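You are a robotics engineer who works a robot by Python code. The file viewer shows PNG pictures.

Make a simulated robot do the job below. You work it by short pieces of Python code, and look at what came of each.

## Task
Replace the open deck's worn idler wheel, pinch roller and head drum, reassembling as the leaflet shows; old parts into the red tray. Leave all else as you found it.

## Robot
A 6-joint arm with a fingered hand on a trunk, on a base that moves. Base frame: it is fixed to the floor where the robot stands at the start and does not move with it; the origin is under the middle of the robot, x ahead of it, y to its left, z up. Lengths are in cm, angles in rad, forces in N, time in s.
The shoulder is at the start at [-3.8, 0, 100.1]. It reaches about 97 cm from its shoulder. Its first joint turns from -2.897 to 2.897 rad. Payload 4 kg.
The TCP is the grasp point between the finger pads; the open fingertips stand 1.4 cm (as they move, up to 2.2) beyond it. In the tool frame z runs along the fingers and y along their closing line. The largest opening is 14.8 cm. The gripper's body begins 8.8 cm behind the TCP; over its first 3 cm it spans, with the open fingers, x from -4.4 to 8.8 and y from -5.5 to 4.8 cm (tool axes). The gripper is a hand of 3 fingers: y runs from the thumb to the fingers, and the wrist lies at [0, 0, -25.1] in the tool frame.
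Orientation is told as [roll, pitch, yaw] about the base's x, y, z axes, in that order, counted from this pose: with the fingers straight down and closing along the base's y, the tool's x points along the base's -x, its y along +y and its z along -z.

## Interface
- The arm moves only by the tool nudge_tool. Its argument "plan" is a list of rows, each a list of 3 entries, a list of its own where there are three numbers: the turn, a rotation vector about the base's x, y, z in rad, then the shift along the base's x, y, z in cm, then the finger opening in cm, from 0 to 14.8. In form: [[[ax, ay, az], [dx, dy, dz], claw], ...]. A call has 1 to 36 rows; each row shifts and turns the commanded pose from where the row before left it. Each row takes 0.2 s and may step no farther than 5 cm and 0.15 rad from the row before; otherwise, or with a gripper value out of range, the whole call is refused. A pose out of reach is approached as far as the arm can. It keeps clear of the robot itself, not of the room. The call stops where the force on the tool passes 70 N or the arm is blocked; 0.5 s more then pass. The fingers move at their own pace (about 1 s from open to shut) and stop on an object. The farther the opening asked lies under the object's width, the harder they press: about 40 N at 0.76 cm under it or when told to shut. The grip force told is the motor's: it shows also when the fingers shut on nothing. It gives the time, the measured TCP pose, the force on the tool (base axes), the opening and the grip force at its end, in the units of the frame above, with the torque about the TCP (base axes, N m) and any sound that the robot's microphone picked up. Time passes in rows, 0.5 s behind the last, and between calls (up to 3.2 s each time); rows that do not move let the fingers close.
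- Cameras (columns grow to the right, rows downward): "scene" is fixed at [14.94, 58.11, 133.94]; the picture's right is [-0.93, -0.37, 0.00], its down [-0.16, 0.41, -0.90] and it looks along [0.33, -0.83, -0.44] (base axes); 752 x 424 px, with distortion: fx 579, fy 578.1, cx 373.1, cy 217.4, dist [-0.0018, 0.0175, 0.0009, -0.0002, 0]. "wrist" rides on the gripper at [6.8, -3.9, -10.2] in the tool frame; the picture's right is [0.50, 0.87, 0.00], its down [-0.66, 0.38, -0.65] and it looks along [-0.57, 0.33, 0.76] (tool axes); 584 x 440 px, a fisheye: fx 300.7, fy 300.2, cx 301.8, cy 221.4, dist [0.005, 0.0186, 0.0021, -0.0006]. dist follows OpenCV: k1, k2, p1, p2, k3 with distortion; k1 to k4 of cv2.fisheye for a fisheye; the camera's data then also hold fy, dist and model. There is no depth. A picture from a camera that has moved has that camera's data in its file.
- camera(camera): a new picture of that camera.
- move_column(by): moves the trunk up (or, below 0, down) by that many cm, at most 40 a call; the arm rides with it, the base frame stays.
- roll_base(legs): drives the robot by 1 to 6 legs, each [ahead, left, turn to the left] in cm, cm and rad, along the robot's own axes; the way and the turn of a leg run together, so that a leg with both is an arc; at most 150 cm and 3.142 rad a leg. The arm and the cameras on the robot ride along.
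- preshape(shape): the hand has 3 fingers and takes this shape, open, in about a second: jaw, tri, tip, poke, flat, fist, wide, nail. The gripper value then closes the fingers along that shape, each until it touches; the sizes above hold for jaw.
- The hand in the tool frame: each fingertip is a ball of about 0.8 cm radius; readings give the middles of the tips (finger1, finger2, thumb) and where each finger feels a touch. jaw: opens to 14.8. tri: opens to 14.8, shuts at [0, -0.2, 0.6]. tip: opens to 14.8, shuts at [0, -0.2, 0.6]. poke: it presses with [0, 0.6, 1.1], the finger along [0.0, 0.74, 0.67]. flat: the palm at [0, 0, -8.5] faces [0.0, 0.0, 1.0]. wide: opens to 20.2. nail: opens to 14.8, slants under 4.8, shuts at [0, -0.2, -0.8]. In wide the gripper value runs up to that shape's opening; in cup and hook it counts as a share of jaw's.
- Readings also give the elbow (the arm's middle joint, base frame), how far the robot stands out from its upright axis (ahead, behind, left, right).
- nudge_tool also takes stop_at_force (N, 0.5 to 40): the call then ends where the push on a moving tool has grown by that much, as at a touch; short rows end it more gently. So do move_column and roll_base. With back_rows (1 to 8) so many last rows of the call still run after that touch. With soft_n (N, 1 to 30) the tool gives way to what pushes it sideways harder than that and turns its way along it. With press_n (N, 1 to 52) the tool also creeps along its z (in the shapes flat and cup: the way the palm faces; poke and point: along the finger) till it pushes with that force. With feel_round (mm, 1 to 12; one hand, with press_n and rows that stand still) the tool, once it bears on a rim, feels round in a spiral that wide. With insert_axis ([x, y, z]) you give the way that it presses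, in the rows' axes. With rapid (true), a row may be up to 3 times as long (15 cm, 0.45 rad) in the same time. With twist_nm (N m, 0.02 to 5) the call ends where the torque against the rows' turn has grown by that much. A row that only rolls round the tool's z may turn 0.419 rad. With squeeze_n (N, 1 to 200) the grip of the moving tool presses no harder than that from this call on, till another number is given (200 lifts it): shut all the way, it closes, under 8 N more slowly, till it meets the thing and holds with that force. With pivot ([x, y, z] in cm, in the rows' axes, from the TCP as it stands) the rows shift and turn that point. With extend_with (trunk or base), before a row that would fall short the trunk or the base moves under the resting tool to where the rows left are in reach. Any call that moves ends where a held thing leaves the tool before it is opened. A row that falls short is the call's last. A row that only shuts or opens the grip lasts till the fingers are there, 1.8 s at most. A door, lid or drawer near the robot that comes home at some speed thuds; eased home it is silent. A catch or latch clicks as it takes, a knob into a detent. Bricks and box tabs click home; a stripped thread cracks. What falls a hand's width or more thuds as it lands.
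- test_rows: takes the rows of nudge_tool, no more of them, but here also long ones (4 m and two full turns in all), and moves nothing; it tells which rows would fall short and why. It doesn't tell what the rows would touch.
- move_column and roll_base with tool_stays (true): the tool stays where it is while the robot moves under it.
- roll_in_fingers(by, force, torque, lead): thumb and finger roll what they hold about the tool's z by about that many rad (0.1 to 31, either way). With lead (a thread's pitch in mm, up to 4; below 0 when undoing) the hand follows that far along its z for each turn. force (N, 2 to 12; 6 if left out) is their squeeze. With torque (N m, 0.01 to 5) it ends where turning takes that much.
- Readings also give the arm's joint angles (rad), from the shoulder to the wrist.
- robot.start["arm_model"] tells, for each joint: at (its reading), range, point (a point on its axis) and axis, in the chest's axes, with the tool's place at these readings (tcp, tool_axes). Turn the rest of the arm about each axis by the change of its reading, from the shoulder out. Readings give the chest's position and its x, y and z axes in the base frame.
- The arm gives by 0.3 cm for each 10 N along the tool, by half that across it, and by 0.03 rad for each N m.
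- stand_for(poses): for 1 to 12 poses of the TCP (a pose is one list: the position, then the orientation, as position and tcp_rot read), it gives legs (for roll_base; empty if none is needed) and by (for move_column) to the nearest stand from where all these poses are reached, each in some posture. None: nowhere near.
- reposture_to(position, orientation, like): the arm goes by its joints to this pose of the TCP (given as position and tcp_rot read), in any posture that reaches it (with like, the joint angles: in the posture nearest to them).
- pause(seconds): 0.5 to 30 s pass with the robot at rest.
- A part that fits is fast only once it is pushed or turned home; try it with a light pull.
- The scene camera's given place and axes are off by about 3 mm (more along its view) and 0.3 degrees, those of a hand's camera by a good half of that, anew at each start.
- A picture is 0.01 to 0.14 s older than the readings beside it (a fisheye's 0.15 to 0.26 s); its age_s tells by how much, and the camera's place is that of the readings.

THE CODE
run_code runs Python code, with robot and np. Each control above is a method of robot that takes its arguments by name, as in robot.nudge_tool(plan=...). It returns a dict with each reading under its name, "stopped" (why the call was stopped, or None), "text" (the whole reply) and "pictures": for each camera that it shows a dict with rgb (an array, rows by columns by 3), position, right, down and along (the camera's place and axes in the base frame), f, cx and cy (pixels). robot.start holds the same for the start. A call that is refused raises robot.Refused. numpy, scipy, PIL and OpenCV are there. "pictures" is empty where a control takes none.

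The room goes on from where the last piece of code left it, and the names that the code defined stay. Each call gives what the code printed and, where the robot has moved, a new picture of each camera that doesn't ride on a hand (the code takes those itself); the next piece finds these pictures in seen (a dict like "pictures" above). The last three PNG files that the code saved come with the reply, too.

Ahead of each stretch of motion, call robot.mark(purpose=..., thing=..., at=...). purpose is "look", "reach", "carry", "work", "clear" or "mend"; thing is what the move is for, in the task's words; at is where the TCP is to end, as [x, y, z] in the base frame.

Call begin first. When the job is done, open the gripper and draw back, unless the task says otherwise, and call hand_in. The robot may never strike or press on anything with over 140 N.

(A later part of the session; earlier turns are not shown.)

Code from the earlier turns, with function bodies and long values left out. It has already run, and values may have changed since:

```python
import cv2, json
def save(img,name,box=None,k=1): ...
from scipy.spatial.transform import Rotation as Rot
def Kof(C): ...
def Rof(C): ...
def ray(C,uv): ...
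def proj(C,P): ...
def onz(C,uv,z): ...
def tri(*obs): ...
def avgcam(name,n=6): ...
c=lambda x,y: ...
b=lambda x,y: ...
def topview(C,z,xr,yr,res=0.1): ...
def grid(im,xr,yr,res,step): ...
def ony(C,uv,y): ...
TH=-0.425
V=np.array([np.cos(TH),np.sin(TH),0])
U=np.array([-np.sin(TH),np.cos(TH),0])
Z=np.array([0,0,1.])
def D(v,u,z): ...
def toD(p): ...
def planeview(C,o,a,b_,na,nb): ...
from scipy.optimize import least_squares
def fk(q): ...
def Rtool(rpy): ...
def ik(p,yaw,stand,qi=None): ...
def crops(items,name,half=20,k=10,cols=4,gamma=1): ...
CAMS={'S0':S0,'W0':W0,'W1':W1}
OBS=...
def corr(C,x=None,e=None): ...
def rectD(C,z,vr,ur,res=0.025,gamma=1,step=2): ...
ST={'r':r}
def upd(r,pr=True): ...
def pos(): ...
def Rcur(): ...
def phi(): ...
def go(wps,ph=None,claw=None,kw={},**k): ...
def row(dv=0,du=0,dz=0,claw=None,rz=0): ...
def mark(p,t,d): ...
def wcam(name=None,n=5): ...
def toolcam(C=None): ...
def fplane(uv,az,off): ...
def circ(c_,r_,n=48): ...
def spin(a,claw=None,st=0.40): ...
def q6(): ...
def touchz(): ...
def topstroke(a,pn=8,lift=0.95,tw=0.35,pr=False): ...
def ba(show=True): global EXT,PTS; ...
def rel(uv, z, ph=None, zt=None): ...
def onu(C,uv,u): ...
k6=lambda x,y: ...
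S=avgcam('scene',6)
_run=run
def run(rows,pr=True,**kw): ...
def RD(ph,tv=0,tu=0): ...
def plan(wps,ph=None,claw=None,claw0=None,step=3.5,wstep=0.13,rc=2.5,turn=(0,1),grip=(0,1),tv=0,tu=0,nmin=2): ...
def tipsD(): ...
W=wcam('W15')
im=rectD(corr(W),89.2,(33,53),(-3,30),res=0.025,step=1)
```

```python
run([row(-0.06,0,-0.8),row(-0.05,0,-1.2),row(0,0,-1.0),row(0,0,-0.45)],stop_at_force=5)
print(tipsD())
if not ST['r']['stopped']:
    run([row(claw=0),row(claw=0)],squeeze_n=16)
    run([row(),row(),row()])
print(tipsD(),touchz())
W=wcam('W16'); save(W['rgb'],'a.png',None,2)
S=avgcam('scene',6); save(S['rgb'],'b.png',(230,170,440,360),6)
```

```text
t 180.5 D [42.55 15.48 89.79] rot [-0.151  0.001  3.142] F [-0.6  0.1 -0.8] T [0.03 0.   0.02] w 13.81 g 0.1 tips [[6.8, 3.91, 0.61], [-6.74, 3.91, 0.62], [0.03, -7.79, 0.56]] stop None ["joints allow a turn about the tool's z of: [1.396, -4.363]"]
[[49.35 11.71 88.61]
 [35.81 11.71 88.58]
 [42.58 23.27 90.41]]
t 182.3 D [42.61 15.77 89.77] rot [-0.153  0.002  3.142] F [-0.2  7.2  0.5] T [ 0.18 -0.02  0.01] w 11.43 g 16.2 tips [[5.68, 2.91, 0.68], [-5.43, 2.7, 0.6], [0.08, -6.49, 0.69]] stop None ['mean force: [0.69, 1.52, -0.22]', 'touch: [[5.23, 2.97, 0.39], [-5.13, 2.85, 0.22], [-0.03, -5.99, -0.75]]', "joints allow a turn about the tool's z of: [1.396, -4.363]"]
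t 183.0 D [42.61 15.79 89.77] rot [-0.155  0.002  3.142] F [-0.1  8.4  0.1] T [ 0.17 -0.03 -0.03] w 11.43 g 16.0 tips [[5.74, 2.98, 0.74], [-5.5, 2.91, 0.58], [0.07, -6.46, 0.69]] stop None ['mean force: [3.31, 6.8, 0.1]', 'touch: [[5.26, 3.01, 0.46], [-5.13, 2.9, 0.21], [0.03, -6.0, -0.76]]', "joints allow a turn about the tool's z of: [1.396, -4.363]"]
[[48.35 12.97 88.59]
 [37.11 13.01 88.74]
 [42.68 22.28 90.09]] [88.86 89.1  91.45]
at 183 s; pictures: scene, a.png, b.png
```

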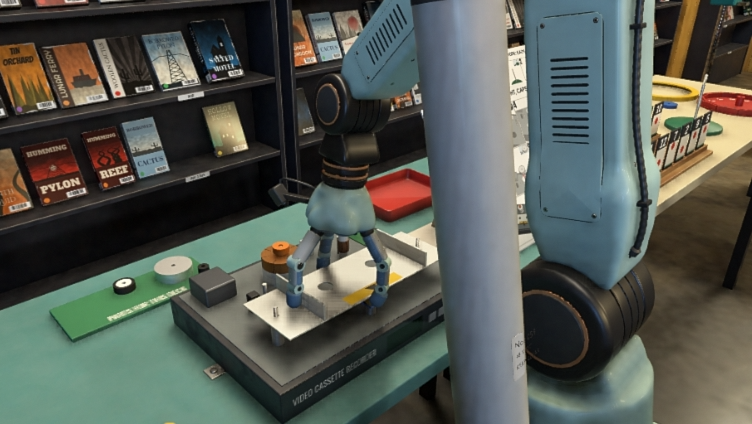

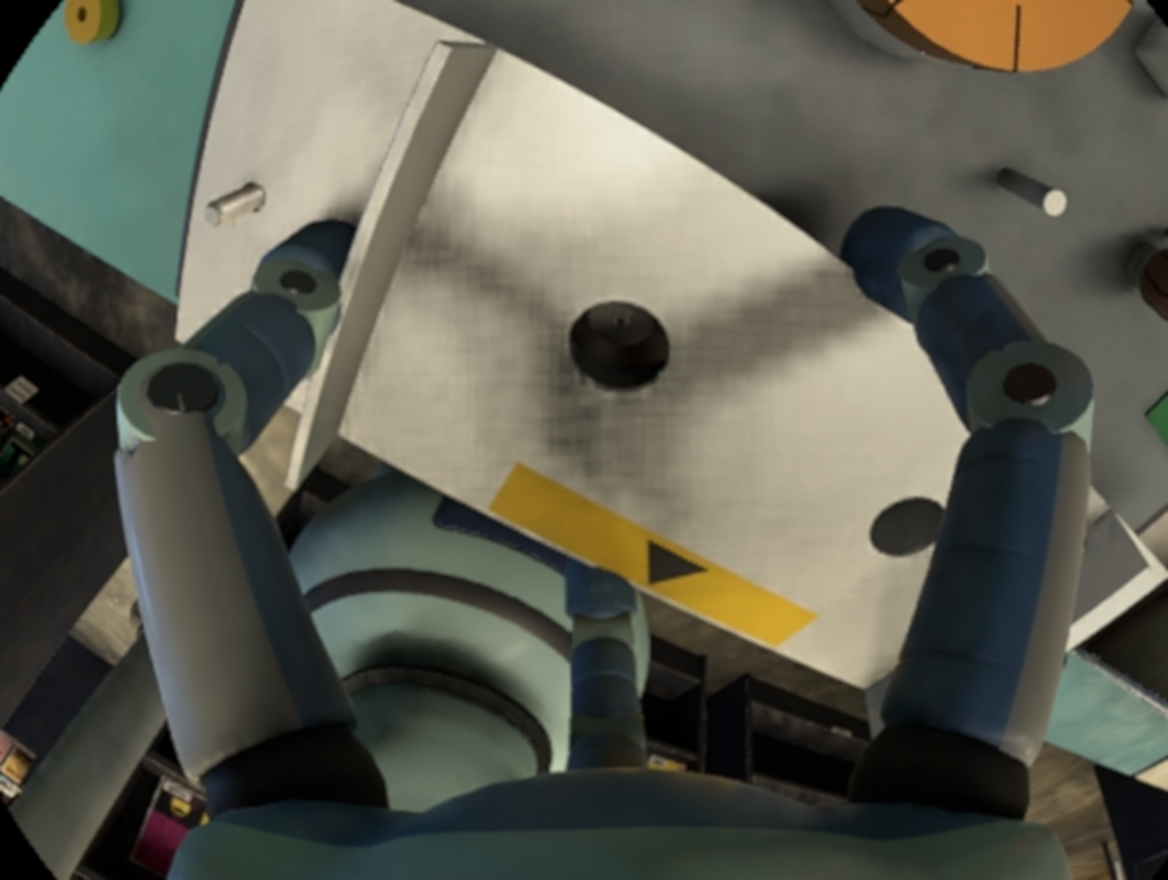

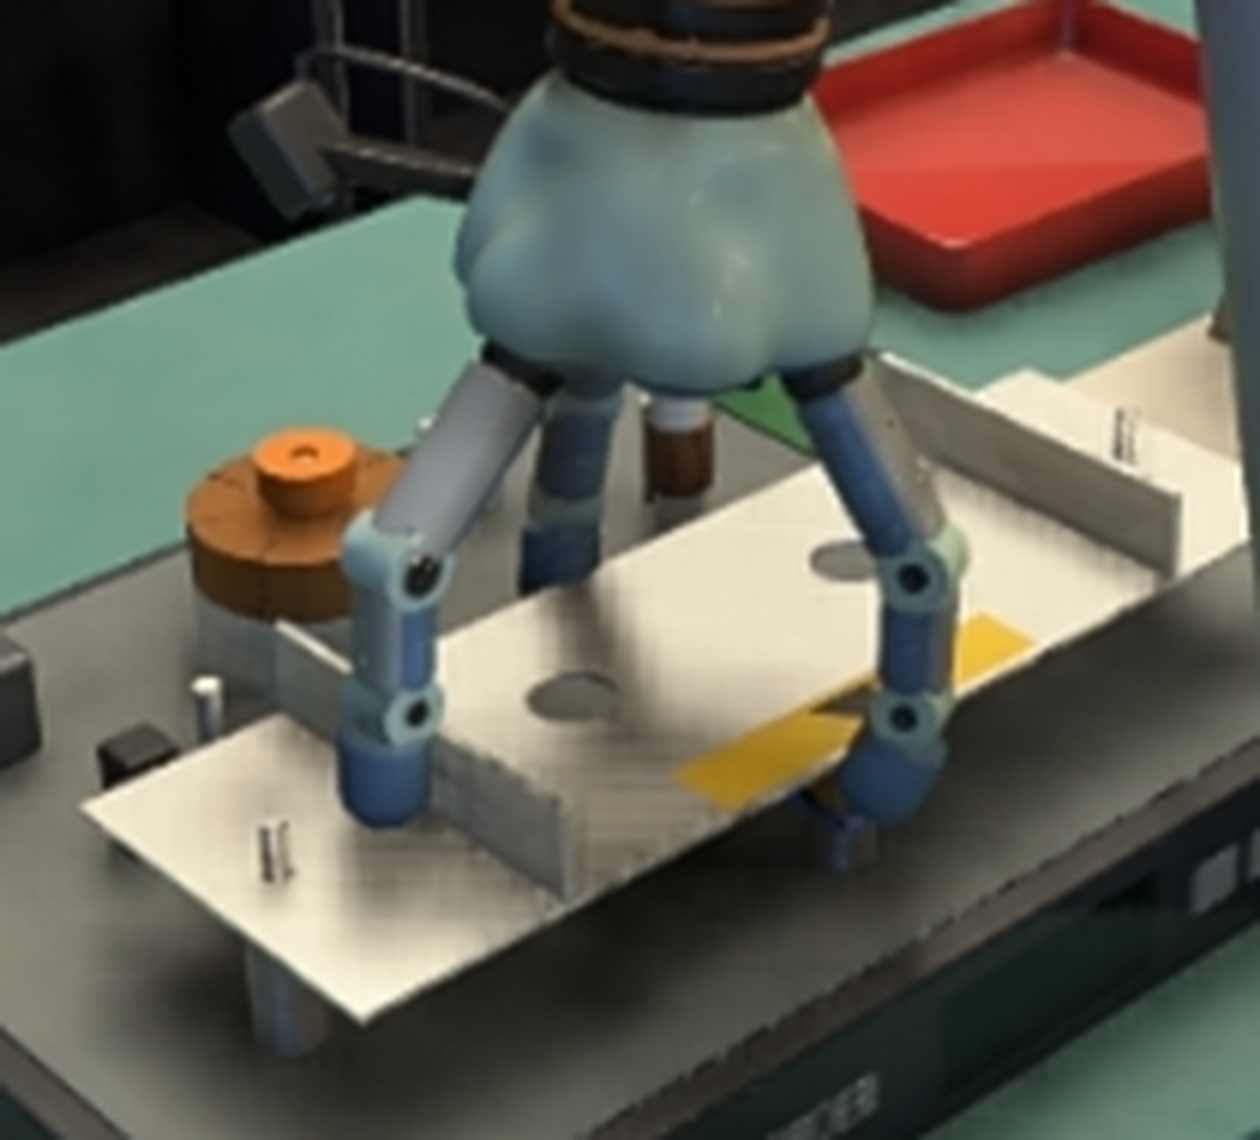

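```python
def mf():
    r=ST['r']; return toD(r.get('mean force',r['ft_force']))
print(mf())
run([row(0,0.3,0),row(),row(),row()]); print(mf(),tipsD())
```

```text
[0.212 7.56  0.1  ]
t 183.9 D [42.56 15.95 89.76] rot [-0.155  0.001  3.142] F [-1.6  2.7 -0.4] T [ 0.19 -0.    0.  ] w 11.51 g 15.9 tips [[5.65, 3.22, 0.67], [-5.5, 2.95, 0.69], [0.05, -6.35, 0.75]] stop None ['mean force: [0.47, 3.16, 0.17]', 'touch: [[5.24, 3.15, 0.43], [-5.12, 3.07, 0.24], [-0.03, -5.75, -0.59]]', "joints allow a turn about the tool's z of: [1.396, -4.363]"]
[-0.875  3.073  0.17 ] [[48.21 12.87 88.61]
 [37.06 13.14 88.62]
 [42.61 22.34 90.  ]]
at 184 s; pictures: scene
```

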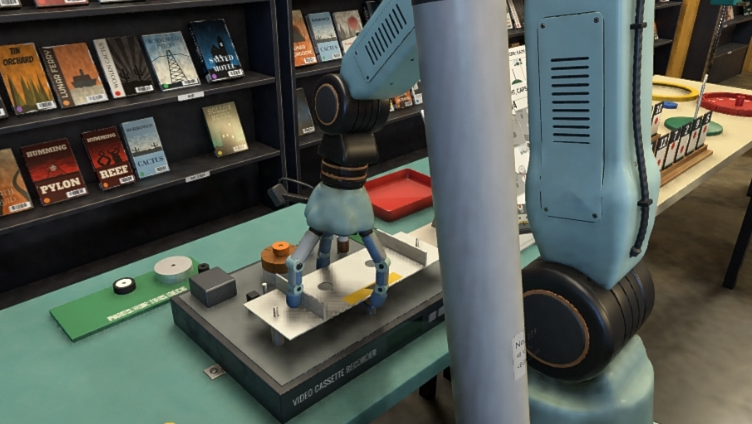

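```python
mark('carry',"carriage plate",(41.9,54,82.1))
r=run([row(-0.03,0.2,0.05),row(0,0,0.15),row(dz=0.2),row(dz=0.3),row(),row(),row()],stop_at_force=8)
print(mf(),tipsD(),touchz())
W=wcam('W17'); save(W['rgb'],'a.png',None,2)
S=avgcam('scene',6); save(S['rgb'],'b.png',(230,170,440,360),6)
```

```text
t 185.5 D [42.67 16.25 90.33] rot [-0.148  0.002  3.139] F [ 1.5  3.5 -3.8] T [-0.04 -0.02 -0.14] w 10.9 g 16.4 tips [[5.47, 3.37, 0.62], [-4.82, 2.98, 0.6], [0.05, -6.35, 0.75]] stop None ['mean force: [3.72, 2.74, -3.53]', 'touch: [[5.1, 3.41, 0.33], [-5.12, 3.51, -1.31], [-0.05, -5.85, -0.91]]', "joints allow a turn about the tool's z of: [1.396, -4.538]"]
[ 2.259  4.03  -3.53 ] [[48.13 12.99 89.23]
 [37.84 13.4  89.29]
 [42.73 22.64 90.52]] [89.51 91.1  92.09]
at 186 s; pictures: scene, a.png, b.png
```

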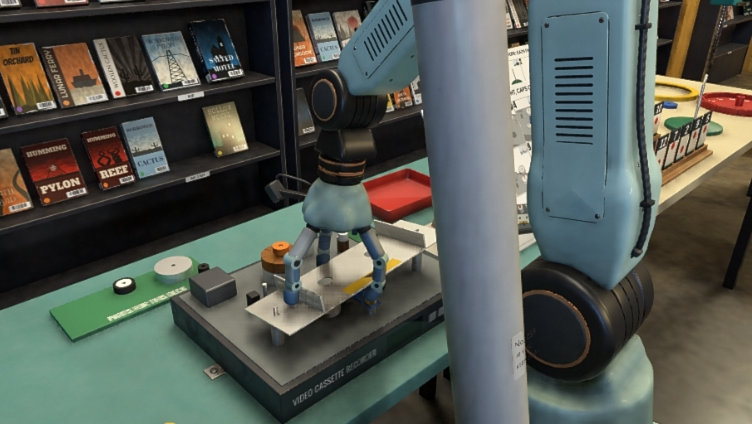

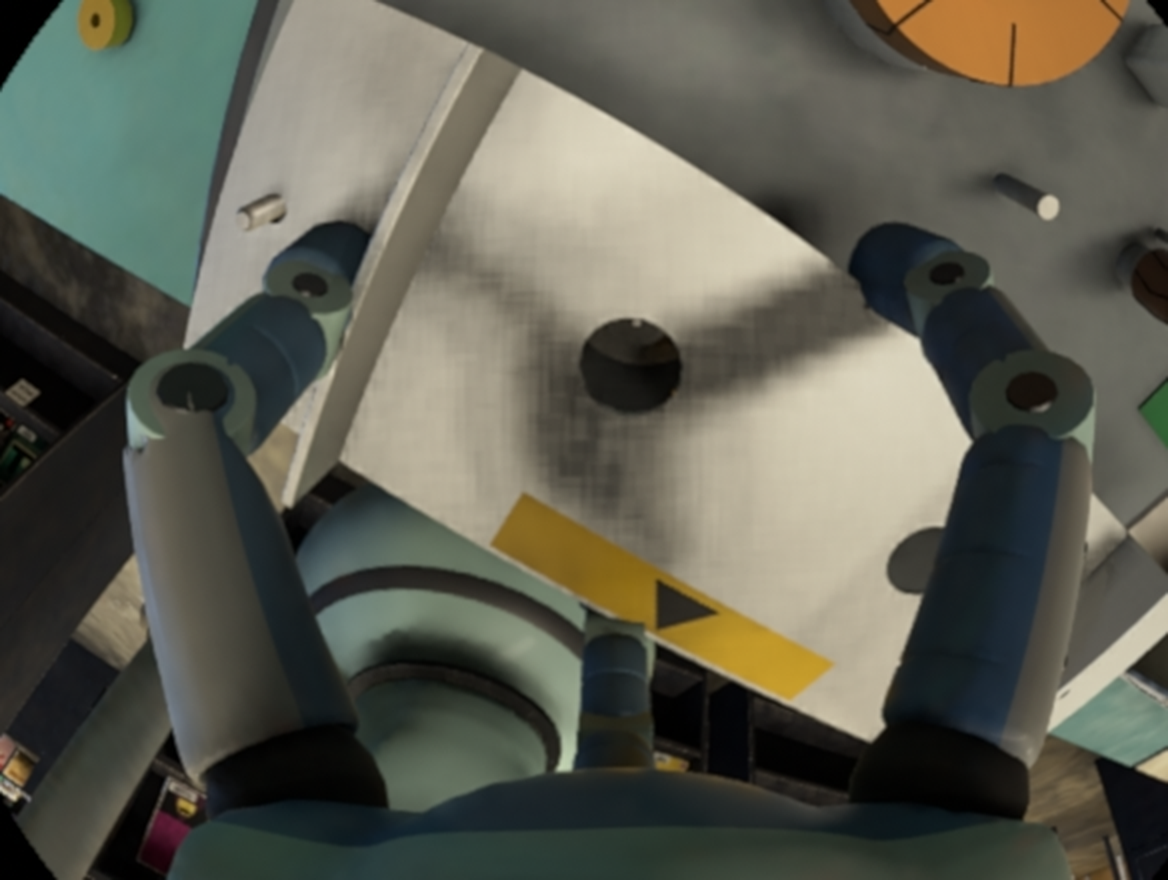

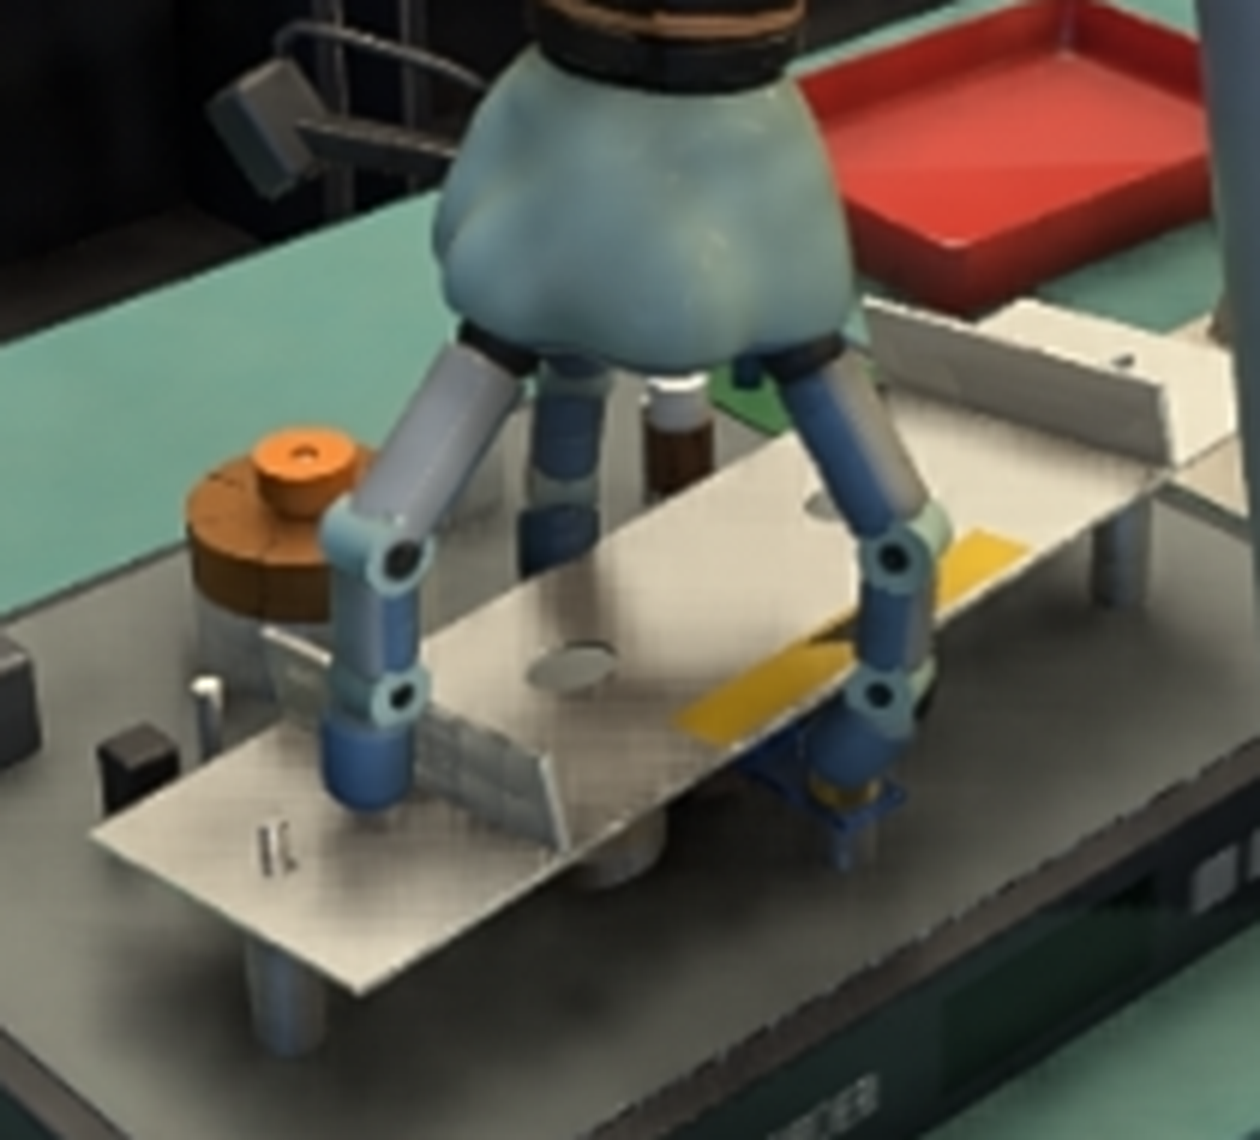

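```python
r=run([row(0.12,0.15,0.1),row(0.05,0.08,0.25),row(dz=0.3),row(),row(),row()],stop_at_force=8)
print(mf(),tipsD(),touchz())
W=wcam('W18'); save(W['rgb'],'a.png',None,2)
S=avgcam('scene',6); save(S['rgb'],'b.png',(230,170,440,360),6)
```

```text
t 187.2 D [42.7  16.29 91.06] rot [-0.151  0.002  3.141] F [ 1.2  2.2 -2.3] T [ 0.02 -0.01 -0.09] w 10.87 g 15.8 tips [[5.66, 3.29, 0.73], [-4.79, 3.06, 0.55], [-0.01, -6.13, 0.68]] stop None ['mean force: [1.59, 1.05, -2.78]', 'touch: [[5.18, 3.32, 0.47], [-5.14, 3.51, -1.35], [0.0, -5.7, -1.03]]', "joints allow a turn about the tool's z of: [1.396, -4.538]"]
[ 1.016  1.612 -2.78 ] [[48.36 13.14 89.85]
 [37.91 13.35 90.05]
 [42.7  22.45 91.31]] [90.11 91.86 92.94]
at 187 s; pictures: scene, a.png, b.png
```

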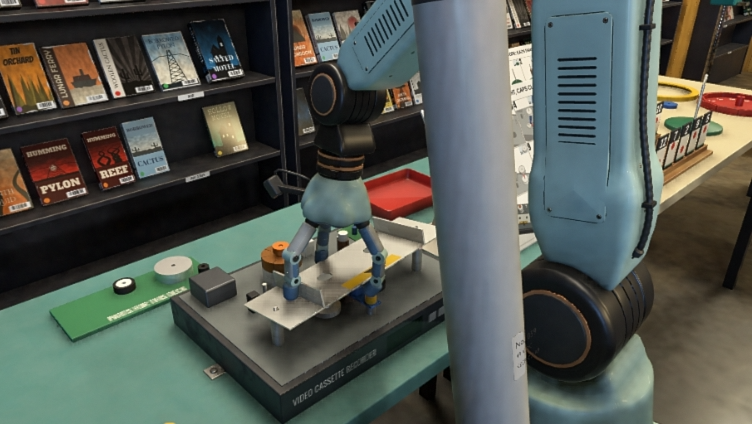

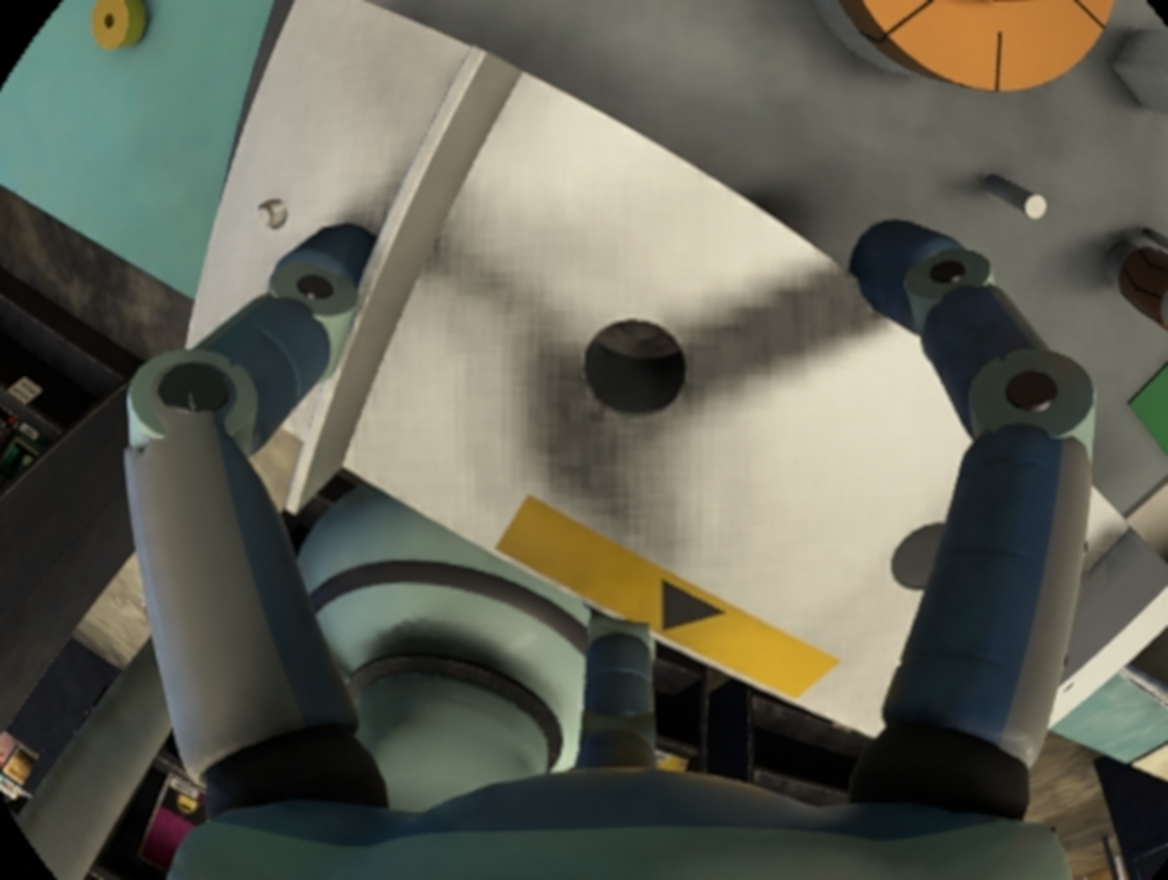

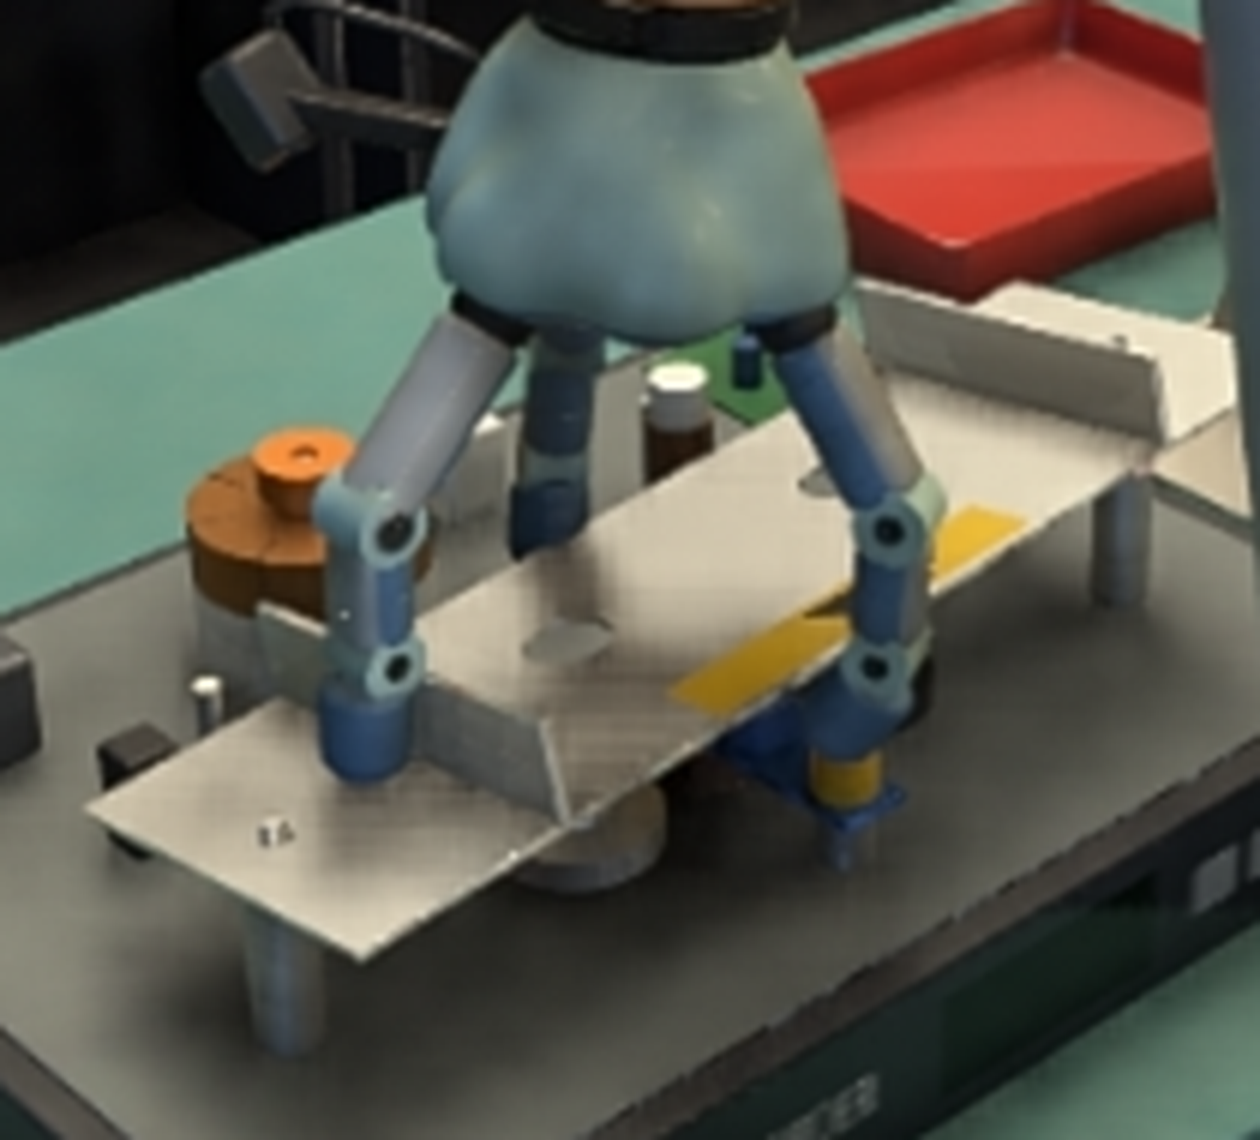

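```python
r=run([row(0.05,0.08,0.3),row(0,0,0.5),row(dz=0.6),row(dz=0.4),row(),row(),row(),row()],stop_at_force=8)
print(mf(),tipsD(),touchz())
W=wcam('W19'); save(W['rgb'],'a.png',None,2)
S2=avgcam('scene',6); save(S2['rgb'],'b.png',(230,170,440,360),6)
```

```text
t 189.3 D [42.78 16.38 92.98] rot [-0.153  0.002  3.143] F [ 0.5  0.6 -1.9] T [ 0.11 -0.03  0.01] w 10.78 g 16.2 tips [[5.66, 3.29, 0.73], [-4.79, 3.06, 0.55], [-0.02, -6.06, 0.74]] stop None ['mean force: [-0.3, -0.06, -2.03]', 'touch: [[5.09, 3.3, 0.32], [-5.17, 3.44, -1.33], [0.03, -5.7, -1.13]]', "joints allow a turn about the tool's z of: [1.396, -4.538]"]
[-0.249 -0.178 -2.03 ] [[48.45 13.25 91.77]
 [38.   13.43 91.96]
 [42.75 22.48 93.17]] [92.17 93.76 94.97]
at 189 s; pictures: scene, a.png, b.png
```

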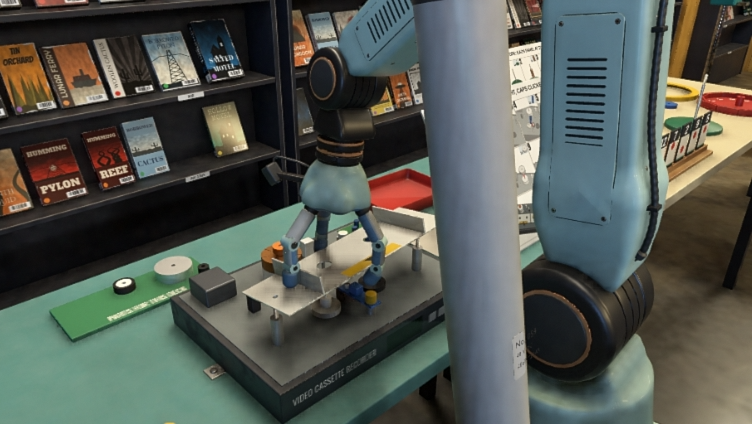

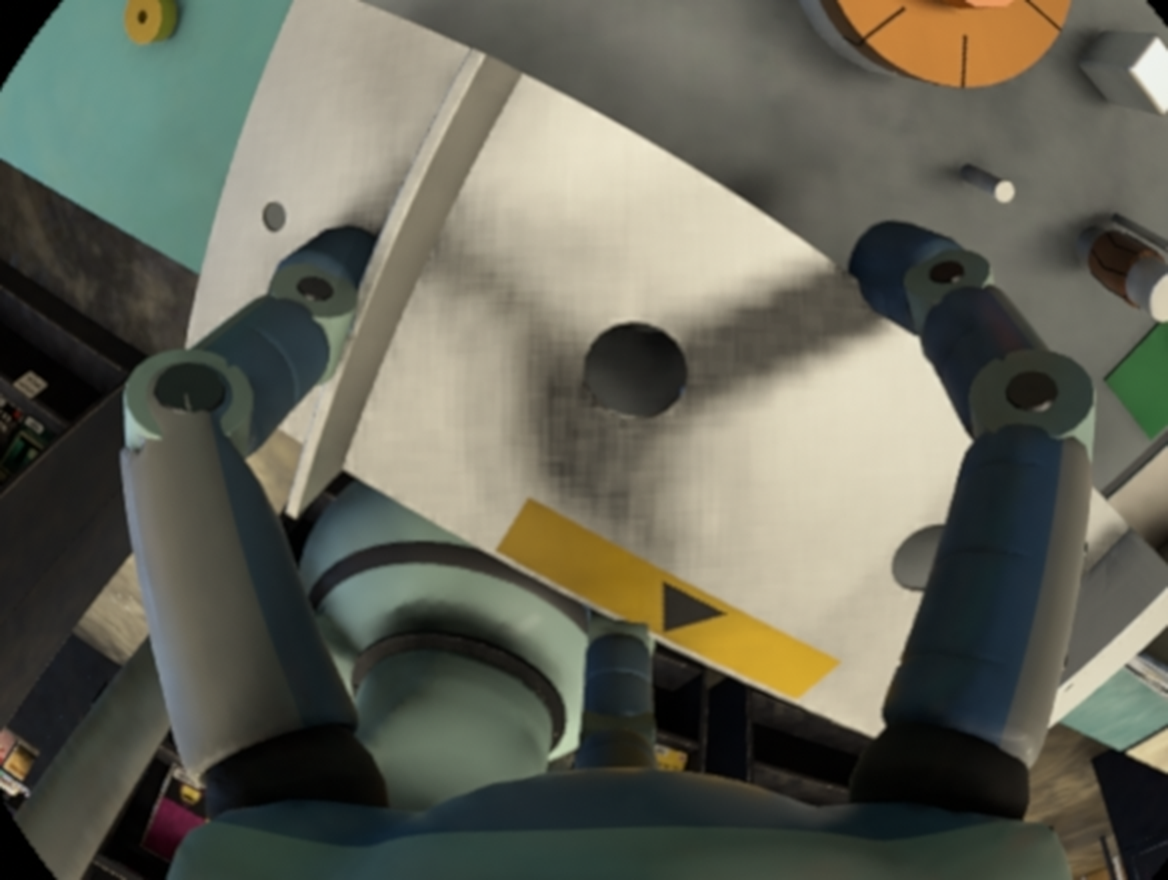

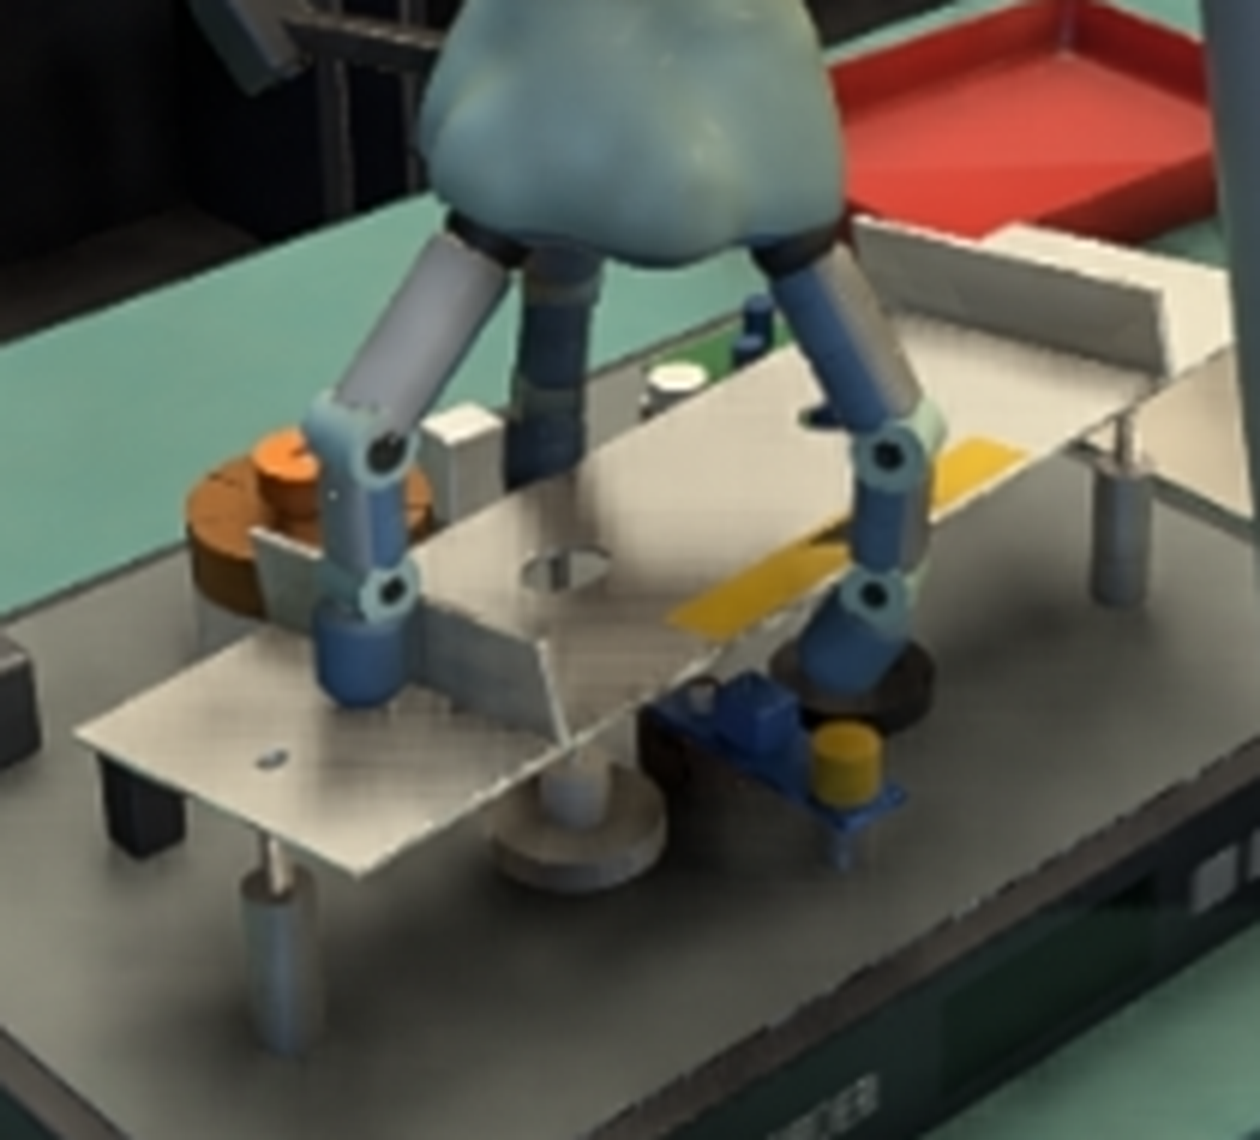

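```python
PM=dict(sL=(0,13.48,0),sR=(0,-13.48,0),hL=(1.02,4.5,0),hR=(1.02,-4.5,0),lBL=(-3.05,5.03,0),lFL=(-5.0,5.03,0),lBR=(-3.05,-5.03,0),lFR=(-5.0,-5.03,0),tL=(-3.33,1.0,0),tR=(-3.33,-1.0,0),tF=(-4.8,0,0),fB=(5.22,9.57,0),fF=(-5.22,9.57,0),cFL=(-5.22,15.2,0),cBL=(5.22,15.2,0),cBR=(5.22,-15.2,0),gF=(-5.22,-9.57,0),gB=(5.22,-9.57,0))
MD=np.array([V,U,Z]).T
def fitplate(obs,x0):
    def f(x):
        R=Rot.from_rotvec(x[3:]).as_matrix(); res=[]
        for C,o in obs:
            P=(np.array([PM[k] for k in o])@R.T+x[:3])@MD.T
            res.append((proj(C,P)-np.array(list(o.values()))).ravel())
        return np.concatenate(res)
    r=least_squares(f,x0,loss='soft_l1'); print('plate',r.x,'res',np.abs(r.fun).max().round(1),np.sqrt((r.fun**2).mean()).round(2)); return r.x
ow=dict(sL=b(273,216),hL=b(636,370),lBL=b(530,498),lFL=b(497,549),lBR=b(839,661),lFR=b(800,697),tL=b(664,581),tR=b(725,612),tF=b(665,630),fB=b(522,74),fF=b(343,470))
k7=lambda x,y:(230+x/6-.42,170+y/6-.42)
os_=dict(sL=k7(272,758),cBL=k7(74,735),cFL=k7(356,873),hL=k7(566,570),lBL=k7(667,617),lFL=k7(718,641),lBR=k7(976,436),lFR=k7(1027,455),cBR=k7(1017,224),gF=k7(1167,376))
x0=np.r_[42.6,11.9,93,0,0,0]
xp=fitplate([(corr(CAMS['W19']),ow)],x0); xs=fitplate([(corr(S2),os_)],x0); xp=fitplate([(corr(CAMS['W19']),ow),(corr(S2),os_)],x0)
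C=corr(CAMS['W11']); print('nuts',toD(onz(C,b(602,409),81.37)),toD(onz(C,b(413,689),81.37)),toD(onz(corr(CAMS['W19']),b(143,17),81.37)),toD(onz(corr(CAMS['W16']),b(82,14),81.37)))
```

```text
plate [42.82  11.739 93.176 -0.071  0.158  0.023] res 1.4 0.68
plate [43.224 11.57  92.868 -0.08   0.166  0.015] res 1.2 0.45
plate [42.84  11.765 93.16  -0.072  0.166  0.024] res 2.2 0.79
nuts [41.756 57.848 81.37 ] [42.048 41.556 81.37 ] [41.906 41.734 81.37 ] [41.988 41.9   81.37 ]
at 189 s; pictures: none, as the robot has not moved
```

```python
dR=Rot.from_rotvec(MD@np.array([0,0.16,0]))*Rot.from_rotvec(MD@xp[3:]).inv()
off=pos()-xp[:3]; off2=toD(dR.apply(MD@off)); print(off,off2,toD(dR.as_rotvec()))
tgt=np.array([41.9,49.85,83.6])+off2
rows=plan([(42.4,tgt[1]-1.5,93.6),(tgt[0],tgt[1],89),tgt],None,0,step=2.4,rc=2.0)
n=8
for x in rows[:n]: x[0]=[float(a) for a in dR.as_rotvec()/n]
run(rows+[row(),row()])
print(mf(),tipsD(),touchz())
W=wcam('W20'); save(W['rgb'],'a.png',None,2)
```

```text
[-0.057  4.612 -0.18 ] [0.082 4.613 0.143] [ 0.07  -0.006 -0.03 ]
t 194.4 D [42.11 54.49 83.74] rot [-0.217  0.003  3.112] F [-0.5 -0.1 -2.3] T [ 0.09  0.01 -0.01] w 10.78 g 15.8 tips [[5.44, 3.29, 0.67], [-4.79, 3.06, 0.55], [-0.02, -6.06, 0.74]] stop None ['mean force: [-0.2, -0.2, -2.26]', 'touch: [[5.11, 3.44, 0.46], [-5.13, 3.47, -1.32], [0.03, -5.71, -1.06]]', "joints allow a turn about the tool's z of: [0.349, -5.585]"]
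[-0.1   -0.265 -2.26 ] [[47.46 51.26 82.39]
 [37.24 51.76 82.53]
 [42.27 60.56 84.32]] [82.57 84.27 86.  ]
at 194 s; pictures: scene, a.png
```

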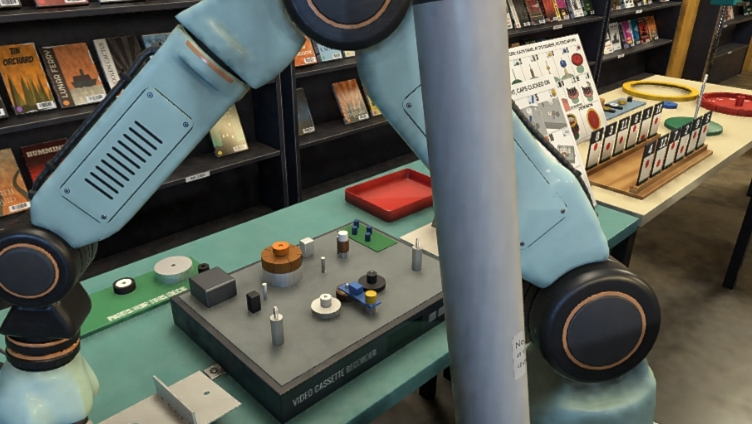

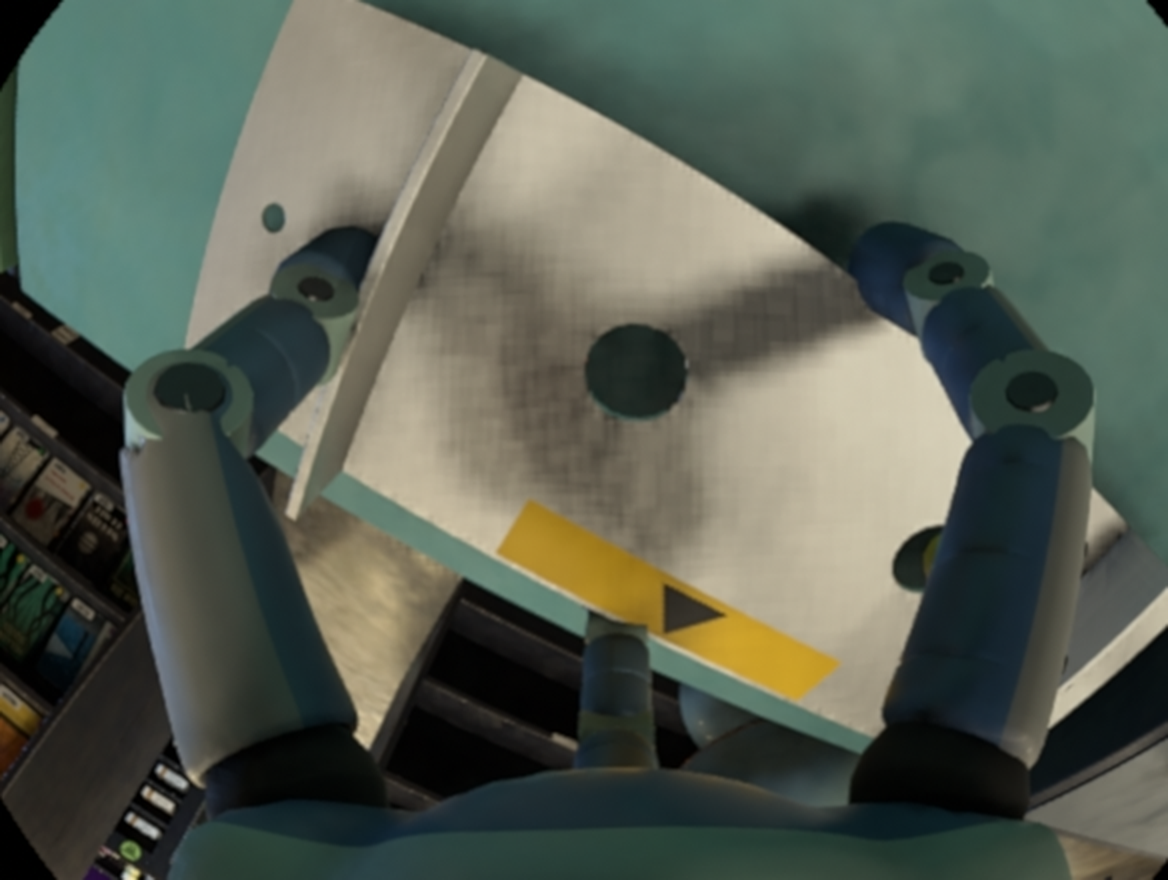

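```python
S3=avgcam('scene',12); CAMS['S3']=S3
save(np.clip((S3['rgb']/255.)**0.75*255,0,255).astype(np.uint8),'b.png',(295,255,405,330),12)
r=run([row(-0.1,0,-0.5),row(-0.05,0,-0.45),row(dz=-0.3),row(dz=-0.25),row(dz=-0.2),row(dz=-0.2),row(dz=-0.2)],stop_at_force=2.5)
run([row(),row()])
print(mf(),tipsD(),touchz())
W=wcam('W21'); save(W['rgb'],'a.png',None,2)
```

```text
t 196.1 D [41.99 54.53 82.3 ] rot [-0.215  0.004  3.112] F [ 0.3  0.7 -1.7] T [0.12 0.01 0.  ] w 10.75 g 16.1 tips [[5.44, 3.29, 0.67], [-4.79, 3.06, 0.55], [0.03, -6.1, 0.69]] stop stopped in row 6: the force on the tool changed by as much as was asked; the commanded pose now lies on the row's line, as far along as the tool got ['touch: [[5.03, 3.25, 0.35], [-5.11, 3.54, -1.37], [0.07, -5.7, -0.98]]', "joints allow a turn about the tool's z of: [0.349, -5.585]", "stopped in row 6: the force on the tool changed by as much as was asked; the commanded pose now lies on the row's line, as far along as the tool got"]
t 197.0 D [41.99 54.54 82.31] rot [-0.217  0.004  3.112] F [ 0.1  0.5 -2.2] T [ 0.11 -0.06 -0.01] w 10.74 g 16.7 tips [[5.44, 3.29, 0.67], [-4.79, 3.06, 0.55], [-0.04, -6.02, 0.69]] stop None ['mean force: [0.09, 0.13, -1.82]', 'touch: [[5.11, 3.43, 0.39], [-5.11, 3.51, -1.45], [-0.01, -5.6, -1.05]]', "joints allow a turn about the tool's z of: [0.349, -5.585]"]
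[ 0.028  0.156 -1.82 ] [[47.34 51.32 80.97]
 [37.12 51.82 81.09]
 [42.12 60.57 82.93]] [81.21 82.95 84.54]
at 197 s; pictures: scene, b.png, a.png
```

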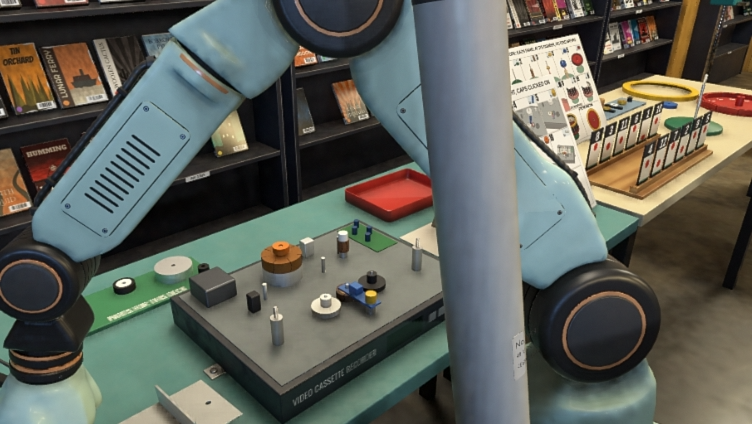

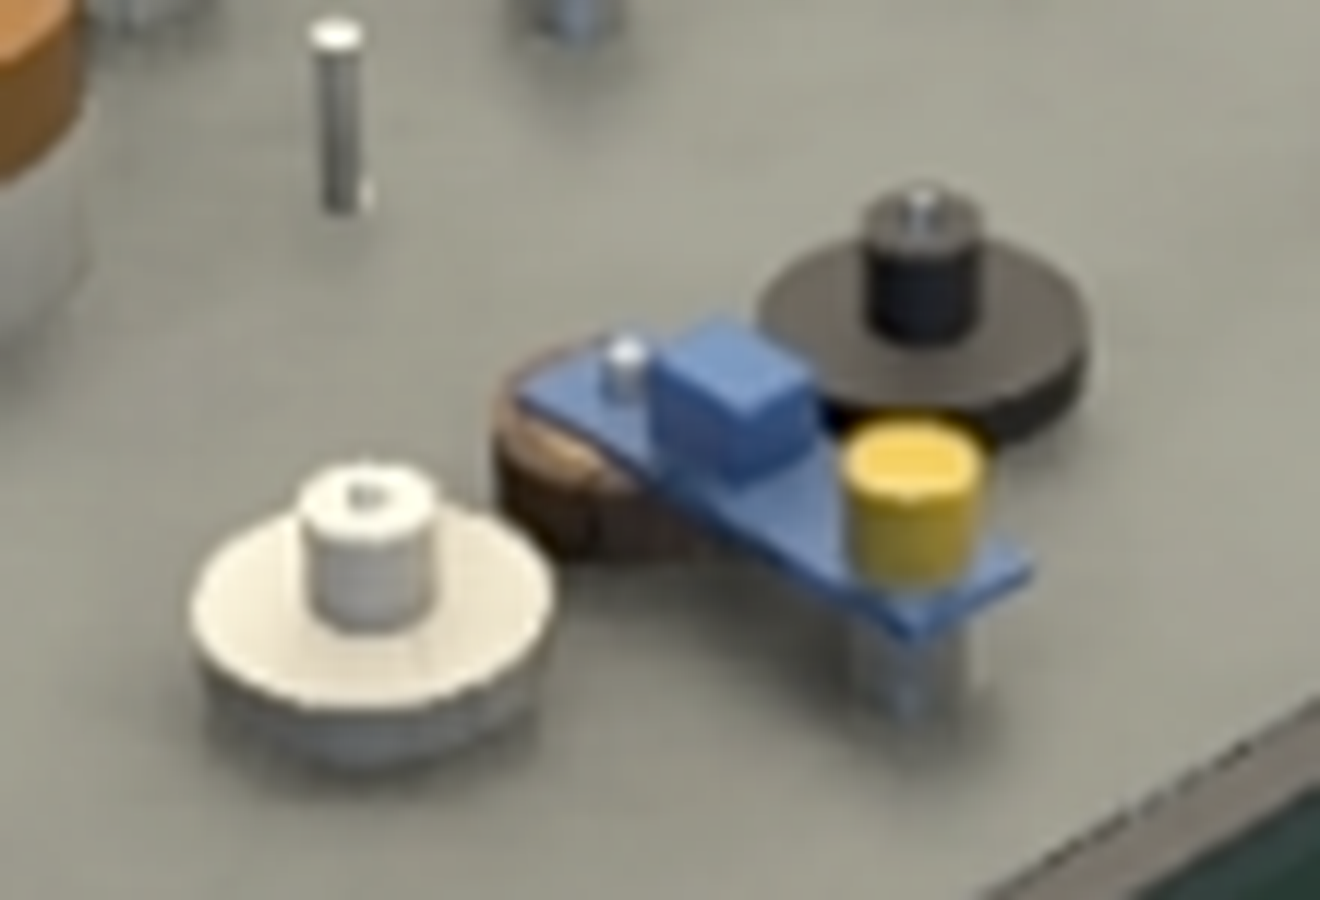

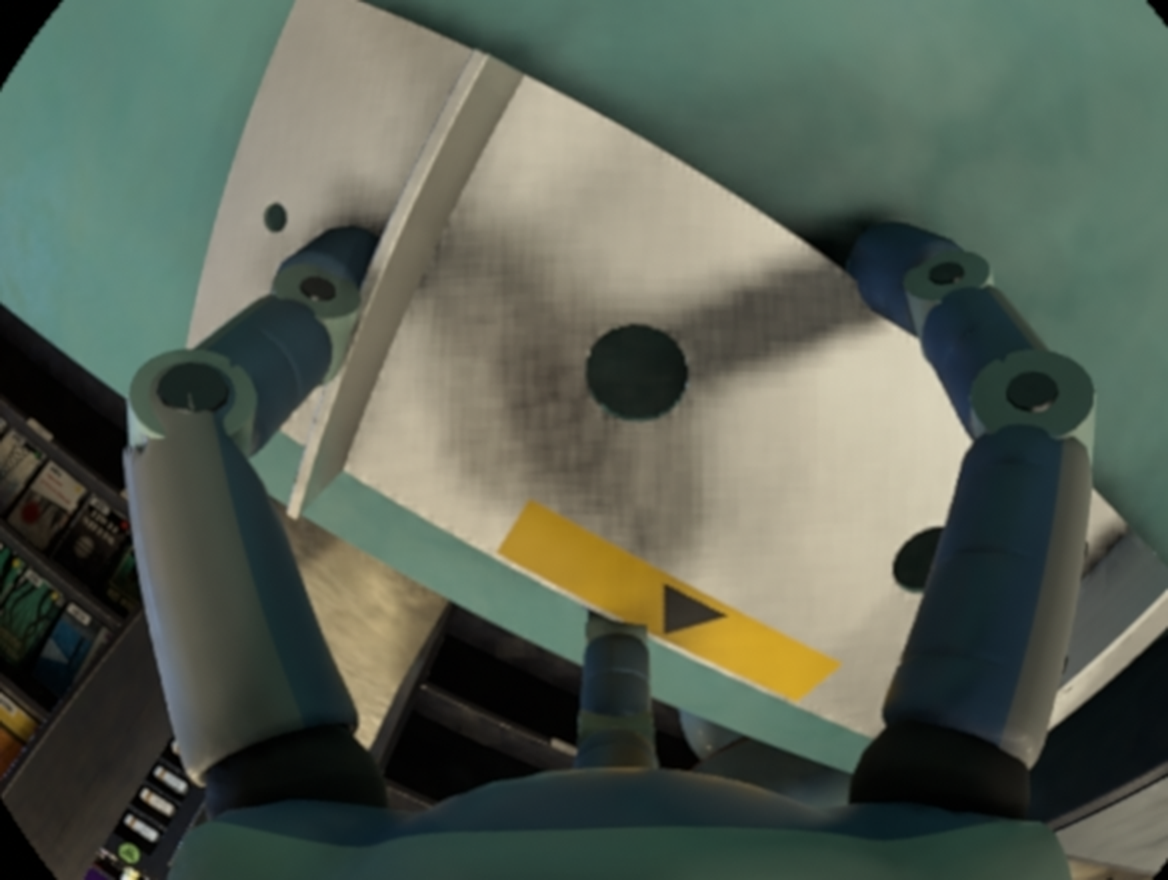

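```python
mark('clear',"carriage plate",(42.0,54.5,87))
run([row(claw=c_,dz=0.02) for c_ in (11.2,11.6,12.0,12.4,12.8,13.2,13.6,14.0)]+[row(claw=14.0)])
print(mf(),tipsD(),touchz())
W=wcam('W22'); save(W['rgb'],'a.png',None,2)
```

```text
t 200.2 D [41.99 54.54 82.51] rot [-0.217  0.004  3.112] F [-0.1  0.3 -0.6] T [ 0.02  0.01 -0.02] w 13.97 g 0.0 tips [[6.74, 3.94, 0.57], [-6.77, 3.92, 0.65], [0.06, -7.83, 0.61]] stop None ["joints allow a turn about the tool's z of: [0.349, -5.585]"]
[-0.124  0.273 -0.6  ] [[48.62 50.62 81.13]
 [35.12 51.06 81.  ]
 [42.27 62.32 83.6 ]] None
at 200 s; pictures: scene, a.png
```

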